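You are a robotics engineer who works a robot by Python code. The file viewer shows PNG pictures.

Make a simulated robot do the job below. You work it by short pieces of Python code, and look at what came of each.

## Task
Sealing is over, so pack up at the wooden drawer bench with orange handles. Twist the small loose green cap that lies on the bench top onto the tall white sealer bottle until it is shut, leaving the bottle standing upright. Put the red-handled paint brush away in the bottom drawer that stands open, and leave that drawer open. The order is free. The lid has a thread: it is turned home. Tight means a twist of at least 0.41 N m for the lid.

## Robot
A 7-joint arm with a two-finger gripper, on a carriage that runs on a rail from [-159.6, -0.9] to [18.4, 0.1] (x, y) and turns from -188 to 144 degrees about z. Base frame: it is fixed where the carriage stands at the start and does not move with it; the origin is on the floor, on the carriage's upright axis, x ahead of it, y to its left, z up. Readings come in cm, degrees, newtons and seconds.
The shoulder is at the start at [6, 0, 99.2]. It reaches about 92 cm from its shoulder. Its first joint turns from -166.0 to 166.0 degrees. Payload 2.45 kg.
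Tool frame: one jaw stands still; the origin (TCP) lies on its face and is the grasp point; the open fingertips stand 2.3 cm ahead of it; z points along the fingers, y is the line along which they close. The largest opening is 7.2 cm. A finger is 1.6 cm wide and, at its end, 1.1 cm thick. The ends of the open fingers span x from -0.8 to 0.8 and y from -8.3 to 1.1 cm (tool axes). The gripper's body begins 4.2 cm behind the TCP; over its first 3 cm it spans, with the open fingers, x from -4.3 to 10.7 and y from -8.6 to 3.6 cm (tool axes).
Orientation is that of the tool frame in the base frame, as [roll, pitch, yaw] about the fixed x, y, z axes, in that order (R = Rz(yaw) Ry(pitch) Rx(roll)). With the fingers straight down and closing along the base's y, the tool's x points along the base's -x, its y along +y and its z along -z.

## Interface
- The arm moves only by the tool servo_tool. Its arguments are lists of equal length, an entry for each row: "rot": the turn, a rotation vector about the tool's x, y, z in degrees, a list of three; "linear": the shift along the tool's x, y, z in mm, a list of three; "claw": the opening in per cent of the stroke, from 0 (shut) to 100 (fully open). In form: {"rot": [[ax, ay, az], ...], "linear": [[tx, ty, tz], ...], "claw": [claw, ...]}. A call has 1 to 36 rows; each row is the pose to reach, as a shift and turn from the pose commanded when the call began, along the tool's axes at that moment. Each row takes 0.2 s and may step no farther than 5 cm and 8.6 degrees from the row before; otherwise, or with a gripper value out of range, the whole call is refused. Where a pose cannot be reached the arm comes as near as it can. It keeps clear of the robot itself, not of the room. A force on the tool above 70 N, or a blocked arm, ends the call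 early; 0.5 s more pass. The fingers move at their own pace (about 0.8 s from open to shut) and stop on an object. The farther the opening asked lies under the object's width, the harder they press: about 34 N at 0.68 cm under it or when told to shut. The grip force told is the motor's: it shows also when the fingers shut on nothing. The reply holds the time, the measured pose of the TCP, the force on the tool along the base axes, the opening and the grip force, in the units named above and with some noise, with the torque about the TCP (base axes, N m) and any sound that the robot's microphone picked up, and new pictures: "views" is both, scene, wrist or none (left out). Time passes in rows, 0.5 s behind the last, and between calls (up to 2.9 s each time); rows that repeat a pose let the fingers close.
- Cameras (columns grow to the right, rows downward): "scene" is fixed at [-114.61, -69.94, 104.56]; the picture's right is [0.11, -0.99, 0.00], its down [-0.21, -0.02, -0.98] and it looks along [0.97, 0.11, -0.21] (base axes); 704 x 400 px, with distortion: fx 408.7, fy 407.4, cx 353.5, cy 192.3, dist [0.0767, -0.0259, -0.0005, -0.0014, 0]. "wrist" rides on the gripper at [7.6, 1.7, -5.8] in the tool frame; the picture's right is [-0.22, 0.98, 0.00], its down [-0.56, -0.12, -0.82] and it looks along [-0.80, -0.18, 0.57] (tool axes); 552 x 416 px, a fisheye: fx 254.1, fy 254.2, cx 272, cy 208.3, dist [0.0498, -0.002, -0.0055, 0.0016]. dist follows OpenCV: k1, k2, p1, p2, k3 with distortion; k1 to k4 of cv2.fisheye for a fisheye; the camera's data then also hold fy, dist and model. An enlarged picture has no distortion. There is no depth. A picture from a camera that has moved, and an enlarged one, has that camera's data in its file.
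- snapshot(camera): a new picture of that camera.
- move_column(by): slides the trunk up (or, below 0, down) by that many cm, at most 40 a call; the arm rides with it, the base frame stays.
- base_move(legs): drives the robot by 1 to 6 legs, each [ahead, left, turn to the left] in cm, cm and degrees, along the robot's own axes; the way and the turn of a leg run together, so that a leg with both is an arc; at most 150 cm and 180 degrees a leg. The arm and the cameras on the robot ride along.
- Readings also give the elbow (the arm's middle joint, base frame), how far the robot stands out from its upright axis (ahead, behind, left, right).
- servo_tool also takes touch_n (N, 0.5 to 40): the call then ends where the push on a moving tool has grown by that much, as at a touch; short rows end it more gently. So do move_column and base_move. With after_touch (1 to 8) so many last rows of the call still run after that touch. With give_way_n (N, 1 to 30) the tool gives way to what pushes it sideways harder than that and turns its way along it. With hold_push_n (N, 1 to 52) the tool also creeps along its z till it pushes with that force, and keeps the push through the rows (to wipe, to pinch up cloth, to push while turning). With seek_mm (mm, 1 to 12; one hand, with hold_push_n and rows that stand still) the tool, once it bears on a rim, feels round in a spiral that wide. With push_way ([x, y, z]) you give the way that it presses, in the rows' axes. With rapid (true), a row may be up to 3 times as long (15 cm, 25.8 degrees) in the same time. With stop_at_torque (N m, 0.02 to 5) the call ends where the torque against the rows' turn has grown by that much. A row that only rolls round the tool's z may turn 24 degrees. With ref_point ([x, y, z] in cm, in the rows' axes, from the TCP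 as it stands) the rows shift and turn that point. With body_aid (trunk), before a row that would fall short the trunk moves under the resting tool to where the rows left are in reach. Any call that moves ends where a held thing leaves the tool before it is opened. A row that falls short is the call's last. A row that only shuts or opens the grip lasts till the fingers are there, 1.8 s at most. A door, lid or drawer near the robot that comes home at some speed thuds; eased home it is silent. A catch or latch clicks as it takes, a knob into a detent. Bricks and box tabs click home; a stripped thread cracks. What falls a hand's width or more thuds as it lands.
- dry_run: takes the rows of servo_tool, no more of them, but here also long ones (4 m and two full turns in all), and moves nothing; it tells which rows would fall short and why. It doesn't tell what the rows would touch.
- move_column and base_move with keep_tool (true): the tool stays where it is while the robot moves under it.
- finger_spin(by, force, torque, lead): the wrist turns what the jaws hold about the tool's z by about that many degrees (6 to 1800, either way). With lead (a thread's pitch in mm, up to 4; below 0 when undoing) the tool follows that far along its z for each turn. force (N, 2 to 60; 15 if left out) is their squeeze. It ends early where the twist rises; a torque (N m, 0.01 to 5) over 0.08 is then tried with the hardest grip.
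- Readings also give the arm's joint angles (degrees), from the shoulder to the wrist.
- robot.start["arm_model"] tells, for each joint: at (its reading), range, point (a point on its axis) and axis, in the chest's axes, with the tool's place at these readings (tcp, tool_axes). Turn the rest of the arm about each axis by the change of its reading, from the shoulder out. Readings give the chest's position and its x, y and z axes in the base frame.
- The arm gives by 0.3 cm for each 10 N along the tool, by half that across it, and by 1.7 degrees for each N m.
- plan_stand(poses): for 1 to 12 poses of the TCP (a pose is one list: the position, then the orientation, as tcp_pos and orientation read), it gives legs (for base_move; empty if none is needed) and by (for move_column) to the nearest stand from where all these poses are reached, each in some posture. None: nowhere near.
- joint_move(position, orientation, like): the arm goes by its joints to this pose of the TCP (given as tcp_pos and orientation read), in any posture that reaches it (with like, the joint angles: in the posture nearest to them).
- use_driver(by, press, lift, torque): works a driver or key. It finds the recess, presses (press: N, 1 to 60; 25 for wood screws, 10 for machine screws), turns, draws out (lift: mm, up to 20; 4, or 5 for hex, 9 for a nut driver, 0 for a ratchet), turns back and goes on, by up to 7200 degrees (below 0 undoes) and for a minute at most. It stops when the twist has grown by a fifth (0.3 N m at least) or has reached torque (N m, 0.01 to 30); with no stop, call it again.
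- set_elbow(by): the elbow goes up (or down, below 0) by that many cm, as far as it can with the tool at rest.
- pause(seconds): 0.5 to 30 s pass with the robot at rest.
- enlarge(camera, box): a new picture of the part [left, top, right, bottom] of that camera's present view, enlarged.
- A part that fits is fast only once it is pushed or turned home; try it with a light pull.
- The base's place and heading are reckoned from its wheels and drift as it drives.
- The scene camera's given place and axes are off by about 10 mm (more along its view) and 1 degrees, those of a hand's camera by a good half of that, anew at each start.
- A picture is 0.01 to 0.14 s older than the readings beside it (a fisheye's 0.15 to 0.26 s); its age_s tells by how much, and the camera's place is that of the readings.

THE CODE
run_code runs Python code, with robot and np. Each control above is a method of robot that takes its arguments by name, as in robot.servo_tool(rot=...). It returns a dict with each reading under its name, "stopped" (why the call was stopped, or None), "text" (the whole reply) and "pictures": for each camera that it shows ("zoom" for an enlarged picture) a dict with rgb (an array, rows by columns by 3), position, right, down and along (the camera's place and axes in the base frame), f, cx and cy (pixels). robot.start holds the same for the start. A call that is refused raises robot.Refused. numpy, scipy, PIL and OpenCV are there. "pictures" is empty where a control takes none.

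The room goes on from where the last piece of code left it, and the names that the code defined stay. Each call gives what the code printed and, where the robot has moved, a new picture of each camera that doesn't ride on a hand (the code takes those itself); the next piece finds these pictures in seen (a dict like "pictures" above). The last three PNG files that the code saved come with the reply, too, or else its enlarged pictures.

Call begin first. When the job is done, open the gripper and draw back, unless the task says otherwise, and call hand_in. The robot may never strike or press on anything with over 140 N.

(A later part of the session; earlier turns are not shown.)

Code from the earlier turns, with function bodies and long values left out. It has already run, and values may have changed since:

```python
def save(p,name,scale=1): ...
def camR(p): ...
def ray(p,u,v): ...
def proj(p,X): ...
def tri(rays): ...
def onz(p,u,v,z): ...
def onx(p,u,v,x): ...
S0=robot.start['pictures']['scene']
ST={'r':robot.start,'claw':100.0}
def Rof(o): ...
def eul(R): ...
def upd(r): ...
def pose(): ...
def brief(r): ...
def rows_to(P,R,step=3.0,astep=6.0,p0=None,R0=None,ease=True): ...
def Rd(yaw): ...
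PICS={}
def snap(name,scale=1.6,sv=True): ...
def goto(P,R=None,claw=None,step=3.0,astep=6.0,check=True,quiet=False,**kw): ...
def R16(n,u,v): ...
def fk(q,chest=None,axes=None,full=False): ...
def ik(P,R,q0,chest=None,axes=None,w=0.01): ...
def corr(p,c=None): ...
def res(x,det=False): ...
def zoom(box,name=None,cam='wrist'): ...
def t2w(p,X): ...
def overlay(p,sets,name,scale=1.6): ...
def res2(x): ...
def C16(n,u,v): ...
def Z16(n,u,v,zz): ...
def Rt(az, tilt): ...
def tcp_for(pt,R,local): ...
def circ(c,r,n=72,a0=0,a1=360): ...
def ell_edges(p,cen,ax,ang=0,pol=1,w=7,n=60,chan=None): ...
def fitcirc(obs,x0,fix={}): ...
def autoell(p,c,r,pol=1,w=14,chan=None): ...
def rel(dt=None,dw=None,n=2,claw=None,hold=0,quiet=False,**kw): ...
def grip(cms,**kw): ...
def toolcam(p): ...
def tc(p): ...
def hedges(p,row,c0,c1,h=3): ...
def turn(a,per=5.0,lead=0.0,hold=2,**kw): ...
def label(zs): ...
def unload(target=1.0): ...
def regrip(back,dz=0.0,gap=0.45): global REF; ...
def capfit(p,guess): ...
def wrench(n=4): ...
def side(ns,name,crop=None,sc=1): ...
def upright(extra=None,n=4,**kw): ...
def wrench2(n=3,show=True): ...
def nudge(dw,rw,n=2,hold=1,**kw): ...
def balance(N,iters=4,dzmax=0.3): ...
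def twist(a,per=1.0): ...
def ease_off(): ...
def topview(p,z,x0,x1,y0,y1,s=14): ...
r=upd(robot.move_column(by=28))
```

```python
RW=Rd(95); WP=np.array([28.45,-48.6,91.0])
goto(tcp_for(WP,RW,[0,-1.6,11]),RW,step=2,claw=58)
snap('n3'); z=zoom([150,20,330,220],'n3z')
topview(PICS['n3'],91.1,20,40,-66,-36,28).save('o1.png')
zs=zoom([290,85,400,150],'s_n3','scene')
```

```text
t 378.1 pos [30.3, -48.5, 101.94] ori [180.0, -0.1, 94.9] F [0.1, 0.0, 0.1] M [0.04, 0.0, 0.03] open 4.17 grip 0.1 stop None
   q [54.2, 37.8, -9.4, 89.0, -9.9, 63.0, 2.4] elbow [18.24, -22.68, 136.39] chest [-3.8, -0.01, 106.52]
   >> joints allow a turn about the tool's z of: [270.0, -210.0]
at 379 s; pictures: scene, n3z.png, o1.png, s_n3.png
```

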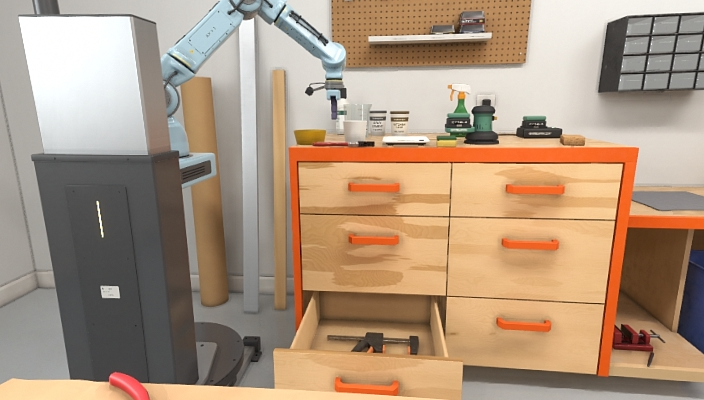

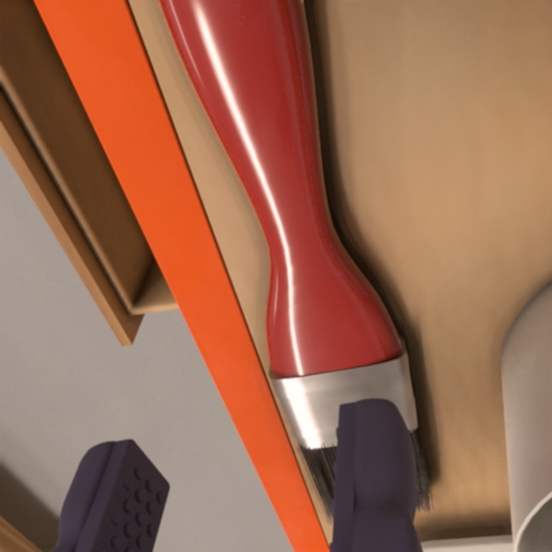

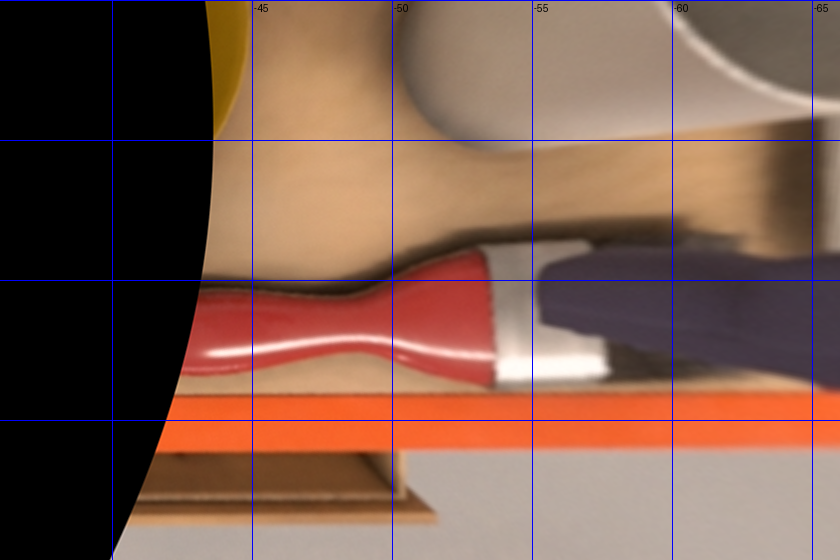

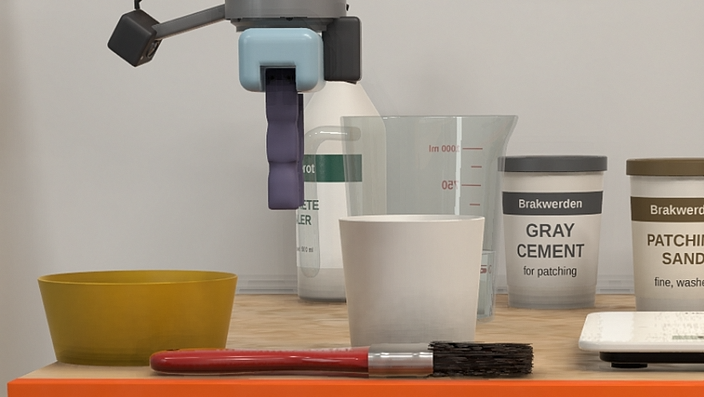

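```python
WP=np.array([28.45,-48.4,91.0])
goto(tcp_for(WP,RW,[0,-1.55,5.5]),RW,step=1.5,touch_n=3)
snap('n4',sv=False)
P,R=pose(); 
rel(dw=tcp_for(WP,RW,[0,-1.55,1.58])-P,n=8,hold=2,touch_n=3)
z=zoom([130,90,330,290],'n5z')
overlay(z,[(proj(corr(z),[WP+RW@[0,y,0] for y in (-1,0,1)]),'cyan')],'n5z.png',1.3)
zs=zoom([290,85,400,150],'s_n5','scene')
```

```text
t 381.2 pos [29.85, -48.26, 96.51] ori [-179.9, 0.0, 95.4] F [-0.7, 0.1, 0.5] M [0.01, 0.03, 0.01] open 4.17 grip 0.1 stop None
   q [54.7, 41.8, -8.7, 92.5, -6.4, 54.2, 3.7] elbow [18.85, -24.68, 134.27] chest [-3.79, -0.01, 106.52]
   >> joints allow a turn about the tool's z of: [270.0, -210.0]
t 384.2 pos [30.13, -48.52, 92.62] ori [-179.9, 0.0, 95.4] F [0.6, 0.3, 0.4] M [0.03, 0.0, -0.01] open 4.17 grip 0.0 stop None
   q [55.0, 45.4, -8.2, 93.2, -4.1, 49.0, 4.7] elbow [20.08, -26.06, 132.24] chest [-3.8, -0.01, 106.52]
   >> mean force: [0.0, -0.33, -0.13]
   >> joints allow a turn about the tool's z of: [270.0, -220.0]
at 384 s; pictures: scene, n5z.png, s_n5.png
```

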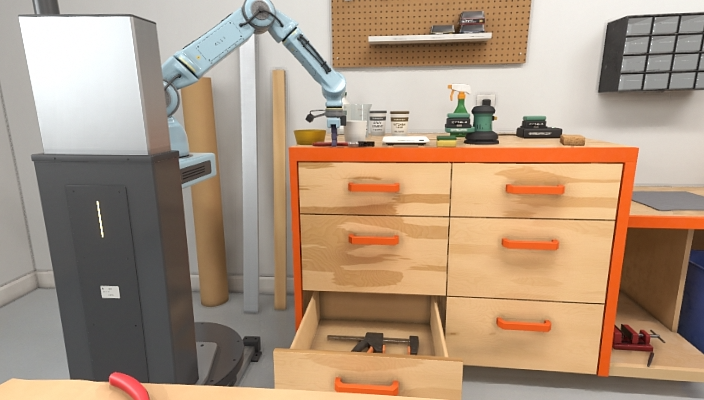

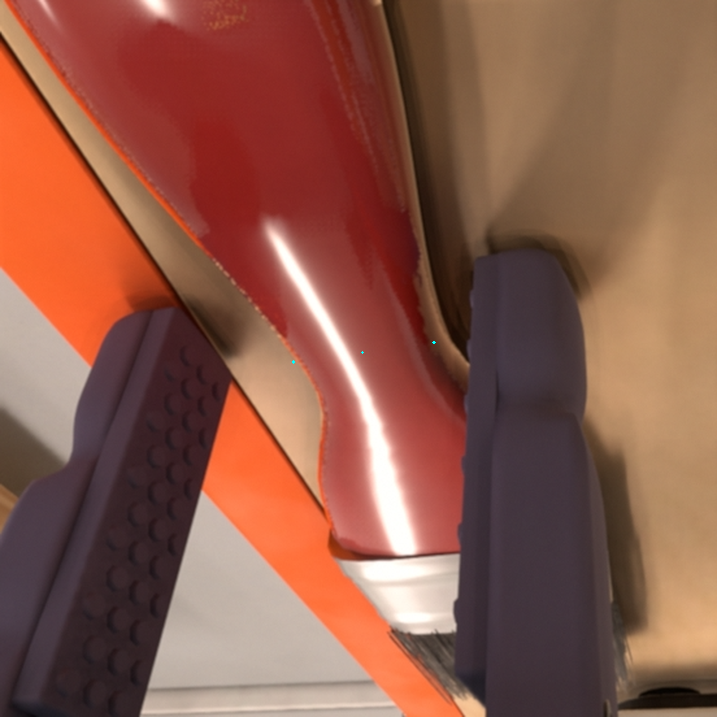

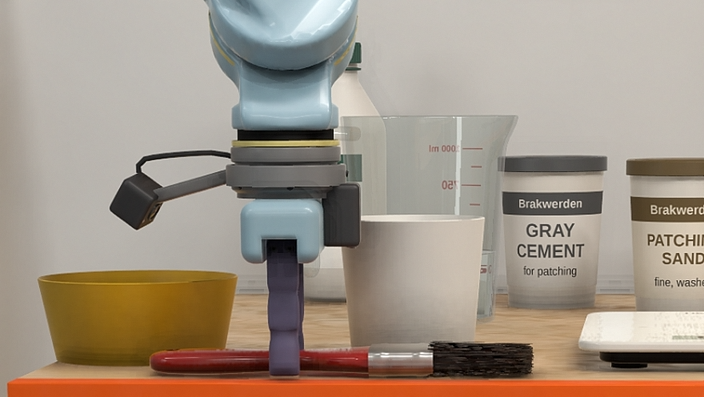

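```python
rel(dt=[0,-0.55,0.08],n=3,hold=2,claw=42,quiet=True)
r=grip([2.7,2.4,2.1,1.8,1.5,1.2,1.2,1.2])
PB,RBr=pose()
z=zoom([130,90,330,290],'n6z')
rel(dw=[0,0,2.5],n=6,hold=3)
z=zoom([130,90,330,290],'n7z'); side(['n6z','n7z'],'o2.png')
zs=zoom([290,85,400,150],'s_n7','scene')
```

```text
t 387.3 pos [29.56, -48.41, 92.38] ori [-179.9, 0.0, 95.4] F [-0.5, 0.6, -0.1] M [0.02, 0.03, -0.01] open 2.2 grip 33.2 stop None
   q [55.4, 45.2, -8.2, 93.9, -3.9, 48.4, 4.4] elbow [19.65, -25.83, 132.46] chest [-3.8, 0.0, 106.52]
   >> mean force: [-0.09, 0.03, -0.14]
   >> joints allow a turn about the tool's z of: [270.0, -220.0]
t 389.2 pos [29.51, -48.4, 94.92] ori [-179.9, 0.0, 95.4] F [0.8, 0.0, -1.0] M [0.04, -0.01, -0.02] open 2.2 grip 32.6 stop None
   q [55.1, 43.0, -8.7, 93.2, -5.3, 51.9, 3.6] elbow [19.41, -25.04, 133.81] chest [-3.8, -0.01, 106.52]
   >> mean force: [0.18, 0.42, -0.42]
   >> joints allow a turn about the tool's z of: [270.0, -210.0]
at 389 s; pictures: scene, n7z.png, o2.png, s_n7.png
```

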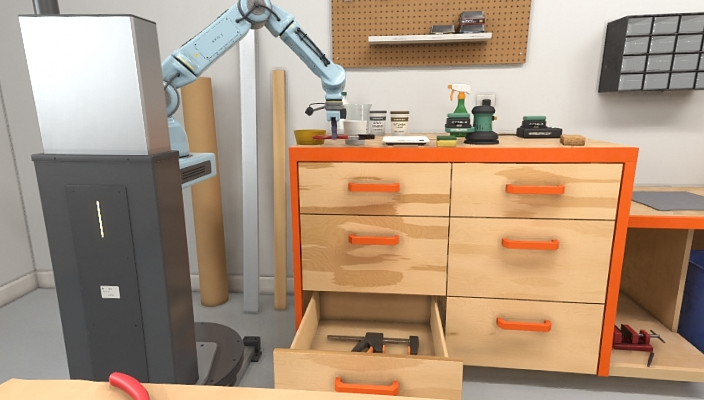

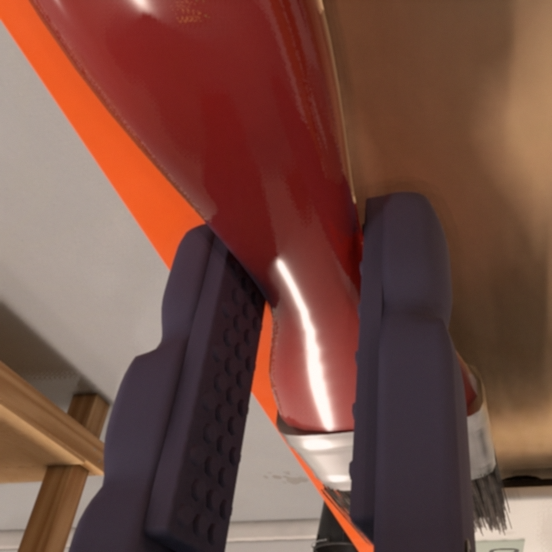

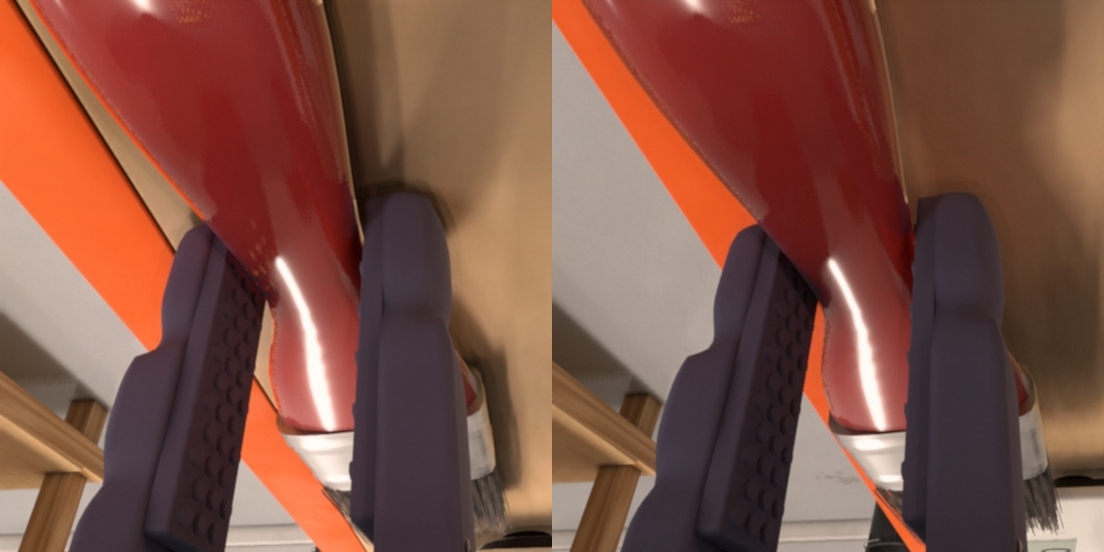

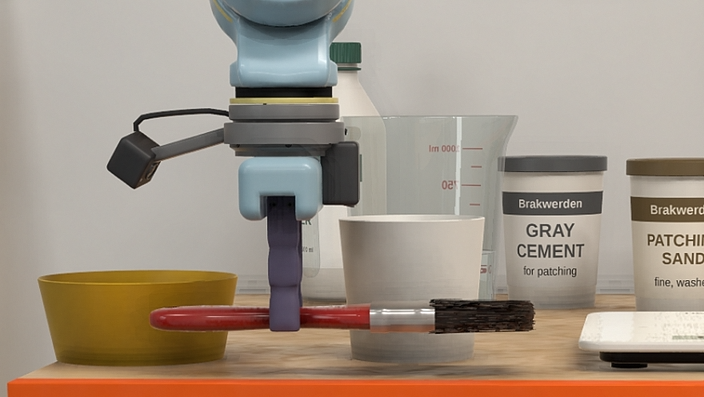

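```python
rel(dw=[-2,0,7],n=6,quiet=True)
RD=Rd(88)
goto([0,-56,101],RD,step=2.5)
r=upd(robot.move_column(by=-30)); brief(r)
r=upd(robot.move_column(by=-23.5)); brief(r); print(r['trunk travel left (down, up)'])
goto([-1.6,-67.8,43],RD,step=2)
snap('p1')
rot,lin=rows_to([-1.6,-68.0,19.0],RD); print(robot.dry_run(rot=rot,linear=lin,claw=[ST['claw']]*len(rot))['text'])
```

```text
t 394.7 pos [-0.02, -55.68, 100.86] ori [179.9, 0.0, 88.1] F [-0.5, 0.1, -0.8] M [0.05, 0.01, 0.02] open 2.2 grip 32.9 stop None
   q [85.1, 38.6, -11.4, 90.1, -7.4, 61.2, -24.0] elbow [4.04, -28.36, 135.91] chest [-3.8, -0.01, 106.54]
   >> joints allow a turn about the tool's z of: [290.0, -180.0]
t 398.8 pos [-0.03, -55.85, 70.92] ori [179.9, 0.0, 88.1] F [0.1, 0.0, -0.4] M [0.03, -0.05, -0.01] open 2.2 grip 32.4 stop None
   q [85.7, 38.7, -10.4, 90.1, -8.0, 60.9, -23.3] elbow [3.72, -28.14, 105.99] chest [-3.84, -0.04, 76.56]
t 402.3 pos [0.03, -55.78, 47.29] ori [179.9, 0.0, 88.1] F [-0.2, 0.3, -1.3] M [0.06, -0.02, 0.0] open 2.2 grip 32.9 stop None
   q [85.7, 38.6, -10.5, 90.1, -8.0, 61.0, -23.4] elbow [3.94, -28.41, 82.64] chest [-3.73, -0.05, 53.16]
[-1.3, 57.7]
t 404.6 pos [-1.67, -67.87, 42.85] ori [179.7, 0.0, 87.6] F [0.7, 0.0, -0.9] M [0.03, -0.02, 0.0] open 2.2 grip 32.7 stop None
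   q [89.2, 59.4, -10.6, 54.9, -12.0, 78.4, -28.3] elbow [2.24, -36.88, 70.47] chest [-3.73, -0.05, 53.15]
   >> joints allow a turn about the tool's z of: [270.0, -160.0]
every row is in reach
at 405 s; pictures: scene, p1.png
```

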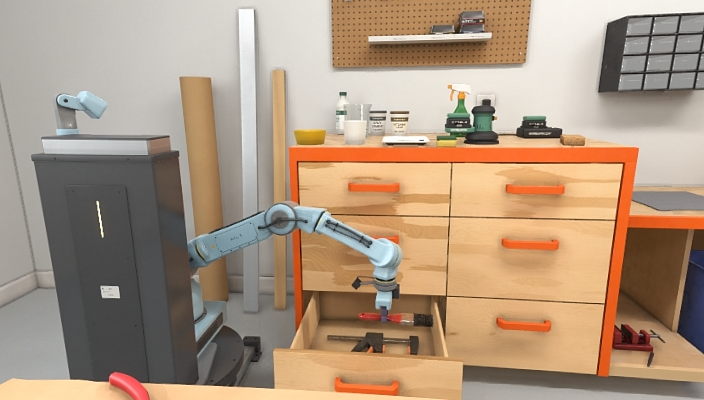

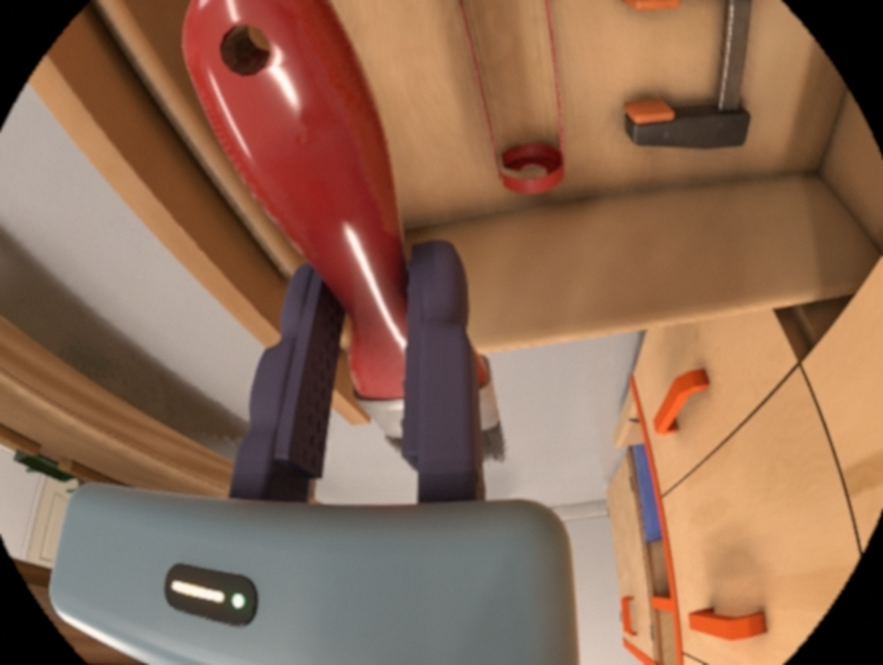

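```python
def line(a,b,n=30): return np.linspace(a,b,n)
def chk(n):
    p=corr(PICS[n])
    overlay(p,[(proj(p,line([-11.3,-85.2,17],[32,-85.2,17])),'blue'),(proj(p,line([-11.3,-85.0,32.8],[24,-85.0,32.8])),'cyan'),
      (proj(p,line([-11.3,-55,32.8],[-11.3,-85,32.8])),'cyan'),(proj(p,line([-11.3,-55,17],[-11.3,-85,17])),'blue'),
      (proj(p,line([1.15,-56,20],[1.15,-79,19.3])),'lime'),(proj(p,line([-13.7,-55,35.9],[-13.7,-88.8,35.9])),'yellow')],'o1.png')
chk('p1')
print(tri([C16('p1',533,168),C16('m4',532,299),C16('m2',505,300)]))
print('rim',[Z16('p1',u,v,32.8) for u,v in [(500,349),(640,329),(760,309)]],[Z16('p1',u,v,32.8) for u,v in [(125,10),(200,130)]])
print('floor',[Z16('p1',u,v,17) for u,v in [(430,225),(620,192),(820,174)]])
```

```text
(array([  3.9 , -79.45,  19.82]), [0.07, 0.08, 0.04])
rim [array([ -0.91, -85.03,  32.8 ]), array([  9.31, -85.15,  32.8 ]), array([ 19.35, -85.08,  32.8 ])] [array([-10.67, -58.38,  32.8 ]), array([-10.72, -64.5 ,  32.8 ])]
floor [array([ -6.35, -85.71,  17.  ]), array([ 12.57, -85.55,  17.  ]), array([ 37.36, -85.41,  17.  ])]
at 405 s; pictures: o1.png
```

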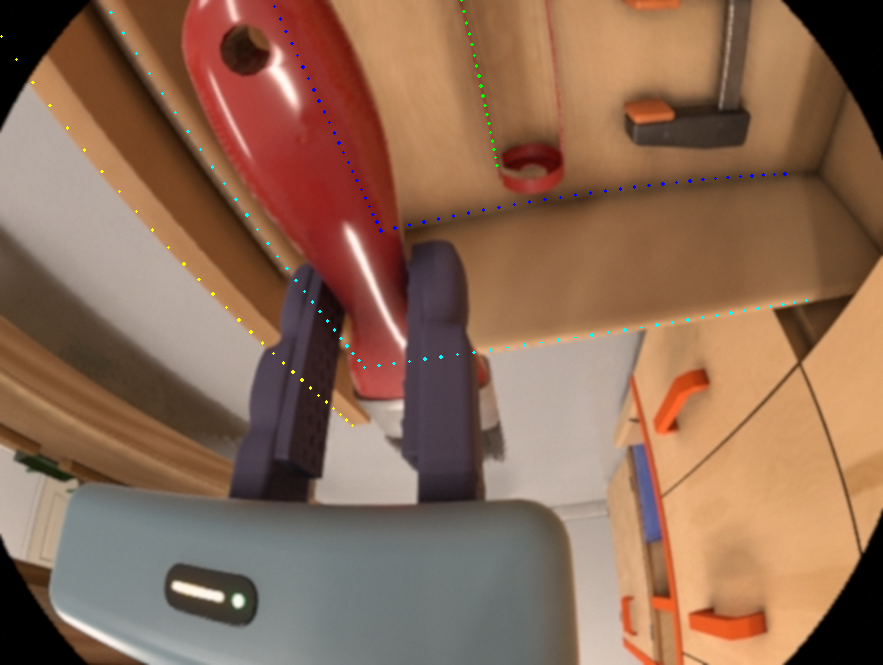

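```python
goto([-1.2,-67.9,36],RD,step=1.5,touch_n=4)
r=goto([-1.2,-67.9,26],RD,step=1.2,touch_n=4)
snap('p2',sv=False); chk('p2')
zs=zoom([330,265,460,375],'s_p2','scene')
```

```text
t 408.5 pos [-1.19, -67.8, 36.02] ori [179.7, 0.1, 88.0] F [0.3, -0.2, -1.5] M [0.01, -0.04, -0.01] open 2.2 grip 32.9 stop None
   q [89.0, 64.2, -9.7, 57.0, -8.8, 69.9, -25.8] elbow [2.3, -38.09, 67.62] chest [-3.73, -0.05, 53.15]
   >> joints allow a turn about the tool's z of: [240.0, -170.0]
t 413.2 pos [-1.3, -68.03, 26.16] ori [-179.8, 0.1, 88.1] F [0.6, -0.4, -1.0] M [0.02, -0.01, -0.01] open 2.2 grip 33.0 stop None
   q [89.3, 73.9, -9.2, 53.8, -5.9, 61.9, -23.0] elbow [2.3, -40.27, 60.78] chest [-3.73, -0.05, 53.15]
   >> joints allow a turn about the tool's z of: [230.0, -170.0]
at 414 s; pictures: scene, o1.png, s_p2.png
```

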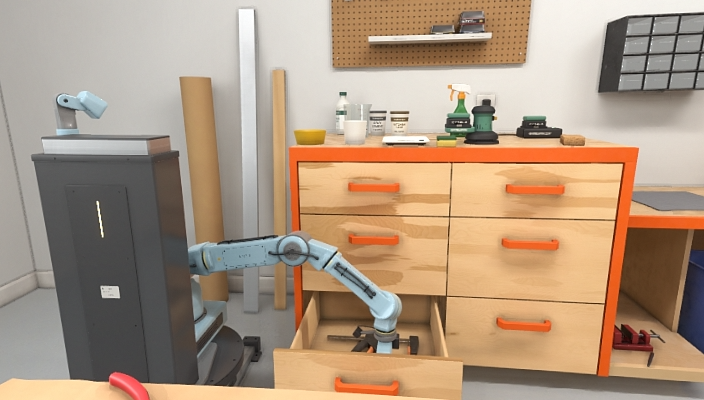

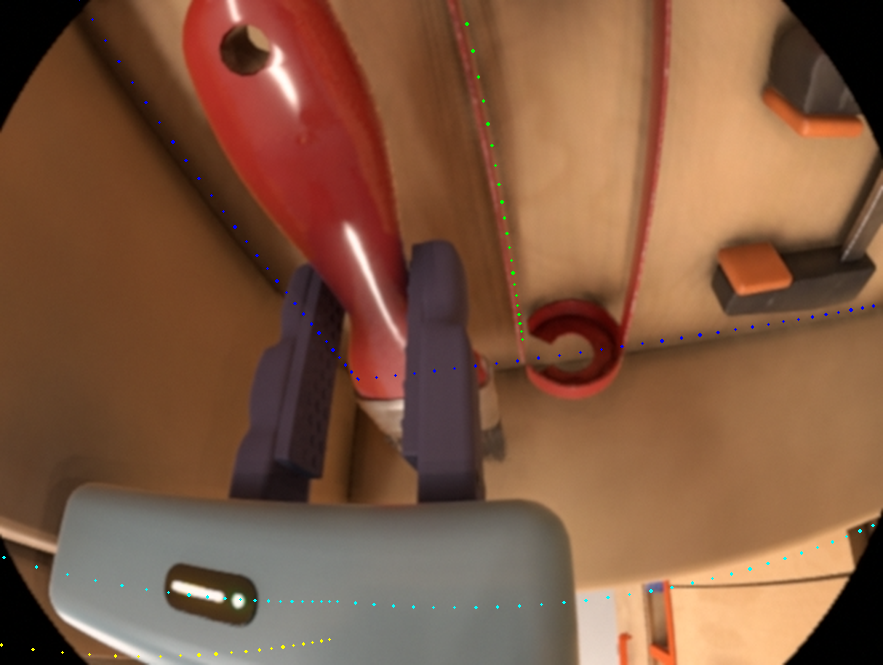

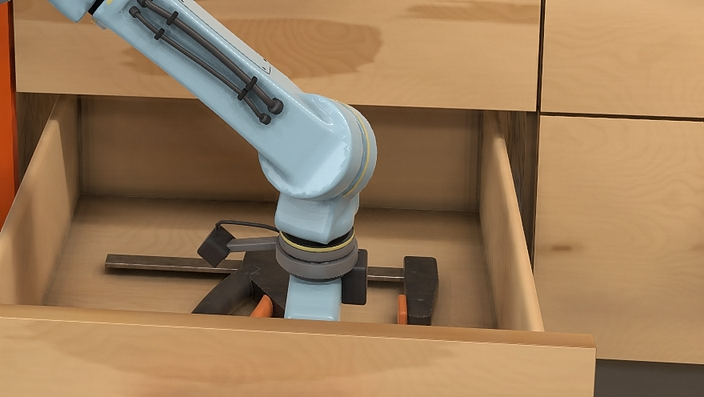

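```python
r=goto([-1.6,-68.0,20.8],RD,step=0.8,touch_n=3)
snap('p3',sv=False); chk('p3')
landed=False
if not r['stopped']:
    for i in range(14):
        r=rel(dw=[0,0,-0.18],n=1,hold=2,quiet=True); F=r['mean force']; print(r['tcp_pos'],F,r['moment'])
        if F[2]>1.0: landed=True; break
snap('p4')
```

```text
t 416.7 pos [-1.51, -67.83, 20.71] ori [-179.8, 0.1, 88.1] F [0.4, -0.6, -1.0] M [-0.02, -0.02, -0.01] open 2.2 grip 32.8 stop None
   q [89.9, 79.8, -8.8, 50.3, -4.8, 59.0, -22.2] elbow [1.59, -40.81, 56.78] chest [-3.73, -0.05, 53.15]
   >> joints allow a turn about the tool's z of: [220.0, -170.0]
[-1.62, -67.95, 20.71] [-0.26, 0.0, -0.53] [0.04, -0.01, 0.05]
[-1.66, -67.83, 20.44] [-0.29, -0.05, -0.69] [0.06, 0.0, 0.02]
[-1.58, -67.84, 20.14] [0.05, 0.25, -0.67] [0.0, 0.02, 0.02]
[-1.65, -67.84, 20.12] [-0.19, 0.26, 0.69] [0.08, 0.04, 0.0]
[-1.65, -67.86, 20.12] [-0.11, 2.31, 6.71] [0.08, 0.05, -0.02]
at 421 s; pictures: scene, o1.png, p4.png
```

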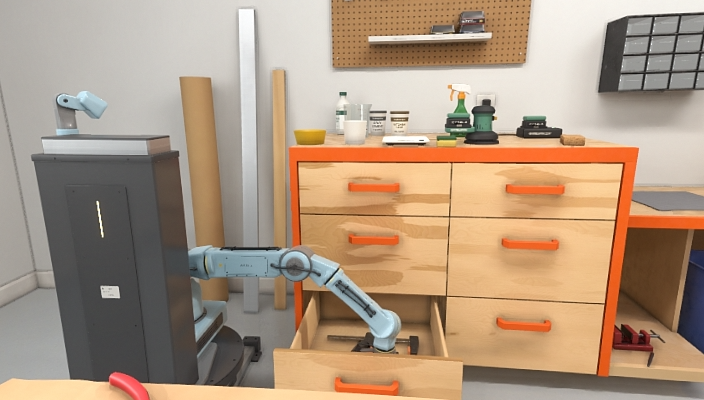

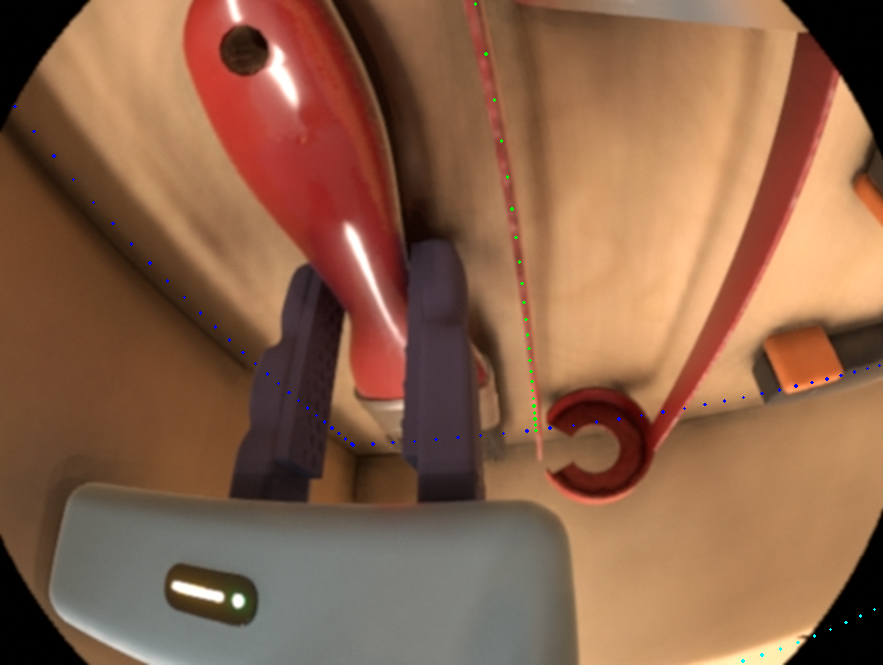

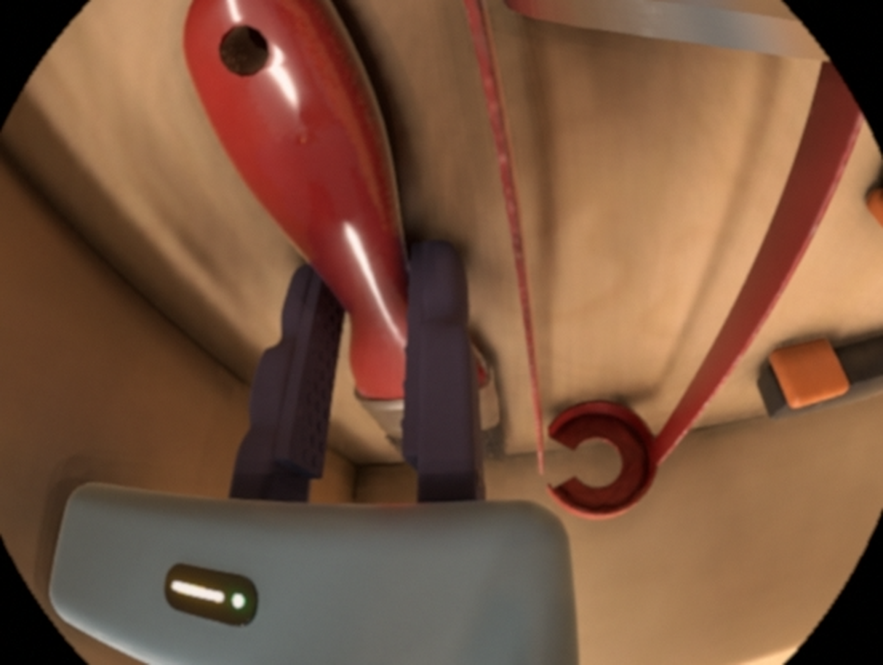

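```python
rel(dw=[0,0,0.17],n=1,hold=2)
grip([1.8,2.2,2.6,3.1,3.6,3.6])
rel(dt=[0,0.35,0],n=2,hold=1,quiet=True)
rel(dw=[0,0,4],n=6,hold=1,touch_n=4)
snap('p5')
r=goto([-1.0,-67.5,42],RD,step=2,touch_n=5)
```

```text
t 421.9 pos [-1.66, -67.86, 20.12] ori [-179.7, 0.1, 88.1] F [0.5, 0.3, 3.6] M [0.04, 0.01, 0.02] open 2.2 grip 32.2 stop None
   q [89.9, 80.6, -8.9, 49.6, -4.8, 58.8, -22.1] elbow [2.05, -40.57, 56.07] chest [-3.73, -0.04, 53.15]
   >> mean force: [-0.1, 0.37, 1.99]
   >> joints allow a turn about the tool's z of: [220.0, -170.0]
t 423.9 pos [-1.56, -67.86, 19.89] ori [-179.9, -0.3, 88.0] F [0.0, -0.6, -0.3] M [-0.01, -0.04, -0.01] open 3.66 grip 0.0 stop None
   q [90.1, 81.0, -8.8, 48.8, -5.0, 59.8, -22.5] elbow [2.01, -40.63, 55.94] chest [-3.73, -0.04, 53.15]
   >> mean force: [0.03, 0.17, 0.51]
   >> joints allow a turn about the tool's z of: [220.0, -170.0]
t 426.8 pos [-1.29, -67.74, 24.02] ori [-179.9, -0.3, 88.0] F [-0.1, -0.2, -0.4] M [-0.01, 0.04, -0.02] open 3.66 grip 0.1 stop None
   q [89.4, 76.1, -9.1, 52.6, -5.4, 61.2, -22.9] elbow [2.25, -40.23, 59.26] chest [-3.73, -0.04, 53.15]
   >> joints allow a turn about the tool's z of: [230.0, -170.0]
t 435.0 pos [-0.86, -67.65, 41.93] ori [180.0, 0.2, 88.1] F [0.1, -0.2, -0.6] M [0.04, -0.02, 0.02] open 3.66 grip 0.1 stop None
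   q [88.1, 59.6, -11.4, 56.5, -10.6, 76.3, -27.9] elbow [2.81, -36.94, 70.7] chest [-3.73, -0.04, 53.15]
   >> joints allow a turn about the tool's z of: [270.0, -160.0]
at 435 s; pictures: scene, p5.png
```

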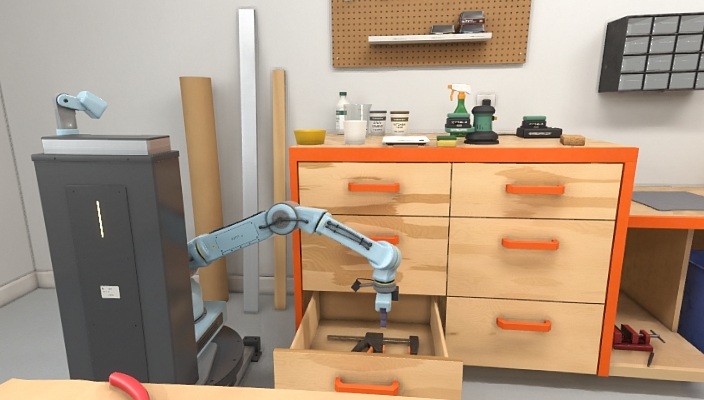

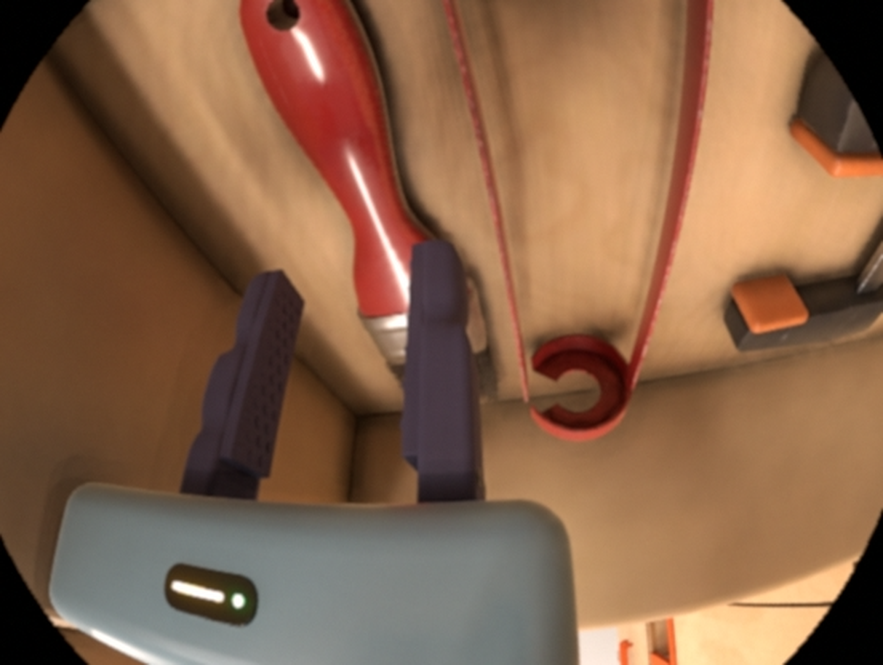

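```python
goto([0,-56,50],Rd(90),claw=100,quiet=True)
r=upd(robot.move_column(by=25))
goto([2,-54,72],Rt(-90,-25),quiet=True)
snap('q1'); z=zoom([150,0,420,250],'q1z')
goto([0,-50,80],Rd(100),quiet=True)
r=upd(robot.move_column(by=21))
goto([5,-40,122],Rd(150))
zs=zoom([290,85,400,150],'s_q2','scene')
S1=robot.snapshot(camera='scene')['pictures']['scene']
d=np.abs(S1['rgb'].astype(float)-S0['rgb'].astype(float)).mean(2)
save(np.vstack([S1['rgb'],np.repeat(np.clip(d*4,0,255).astype(np.uint8)[...,None],3,2)]),'o1.png',1.3)
```

```text
t 450.9 pos [5.28, -39.92, 121.92] ori [-180.0, -0.3, 149.8] F [0.8, 0.1, -0.3] M [0.01, 0.02, 0.0] open 7.2 grip 0.1 stop None
   q [83.7, 5.1, -2.4, 89.9, -32.0, 102.6, -87.7] elbow [2.57, -7.42, 139.29] chest [-3.73, 0.08, 99.04]
   >> joints allow a turn about the tool's z of: [260.0, -80.0]
at 451 s; pictures: scene, q1z.png, s_q2.png, o1.png
```

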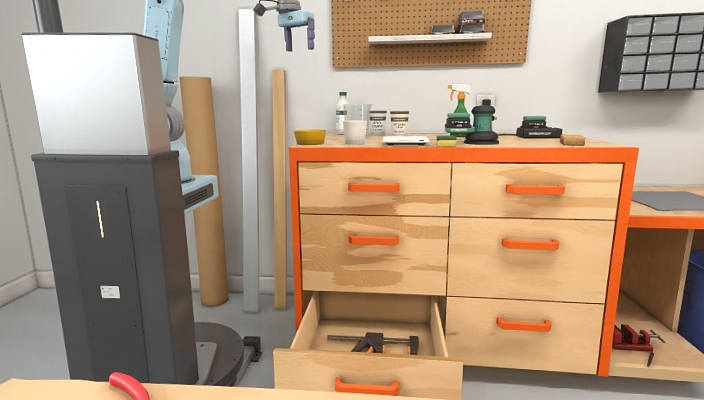

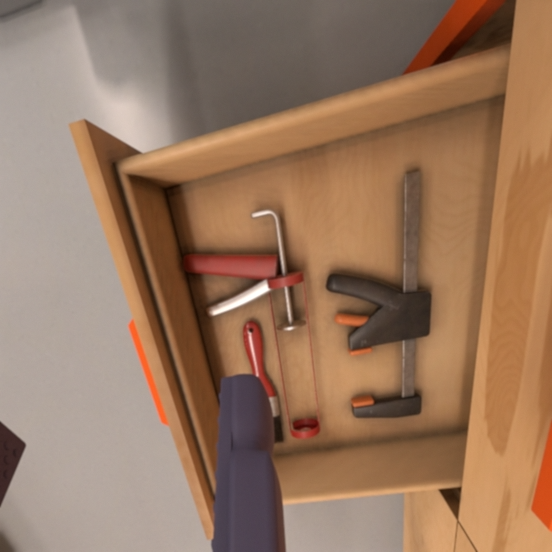

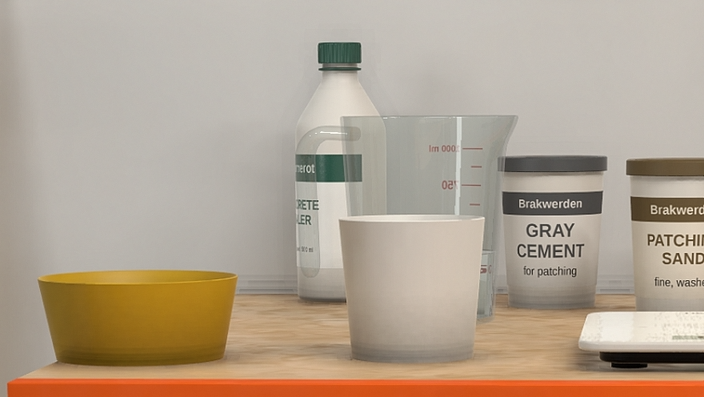

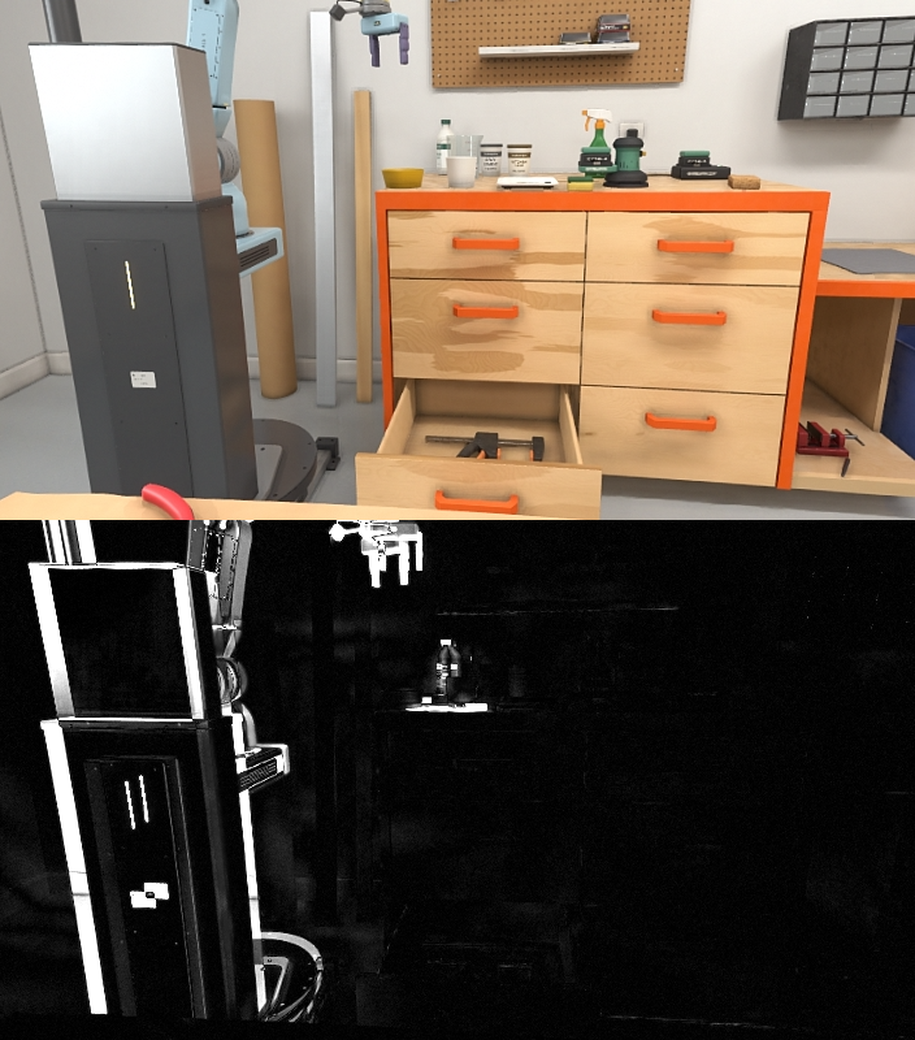

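Request:
hand_in()

```text
Handed in.
```

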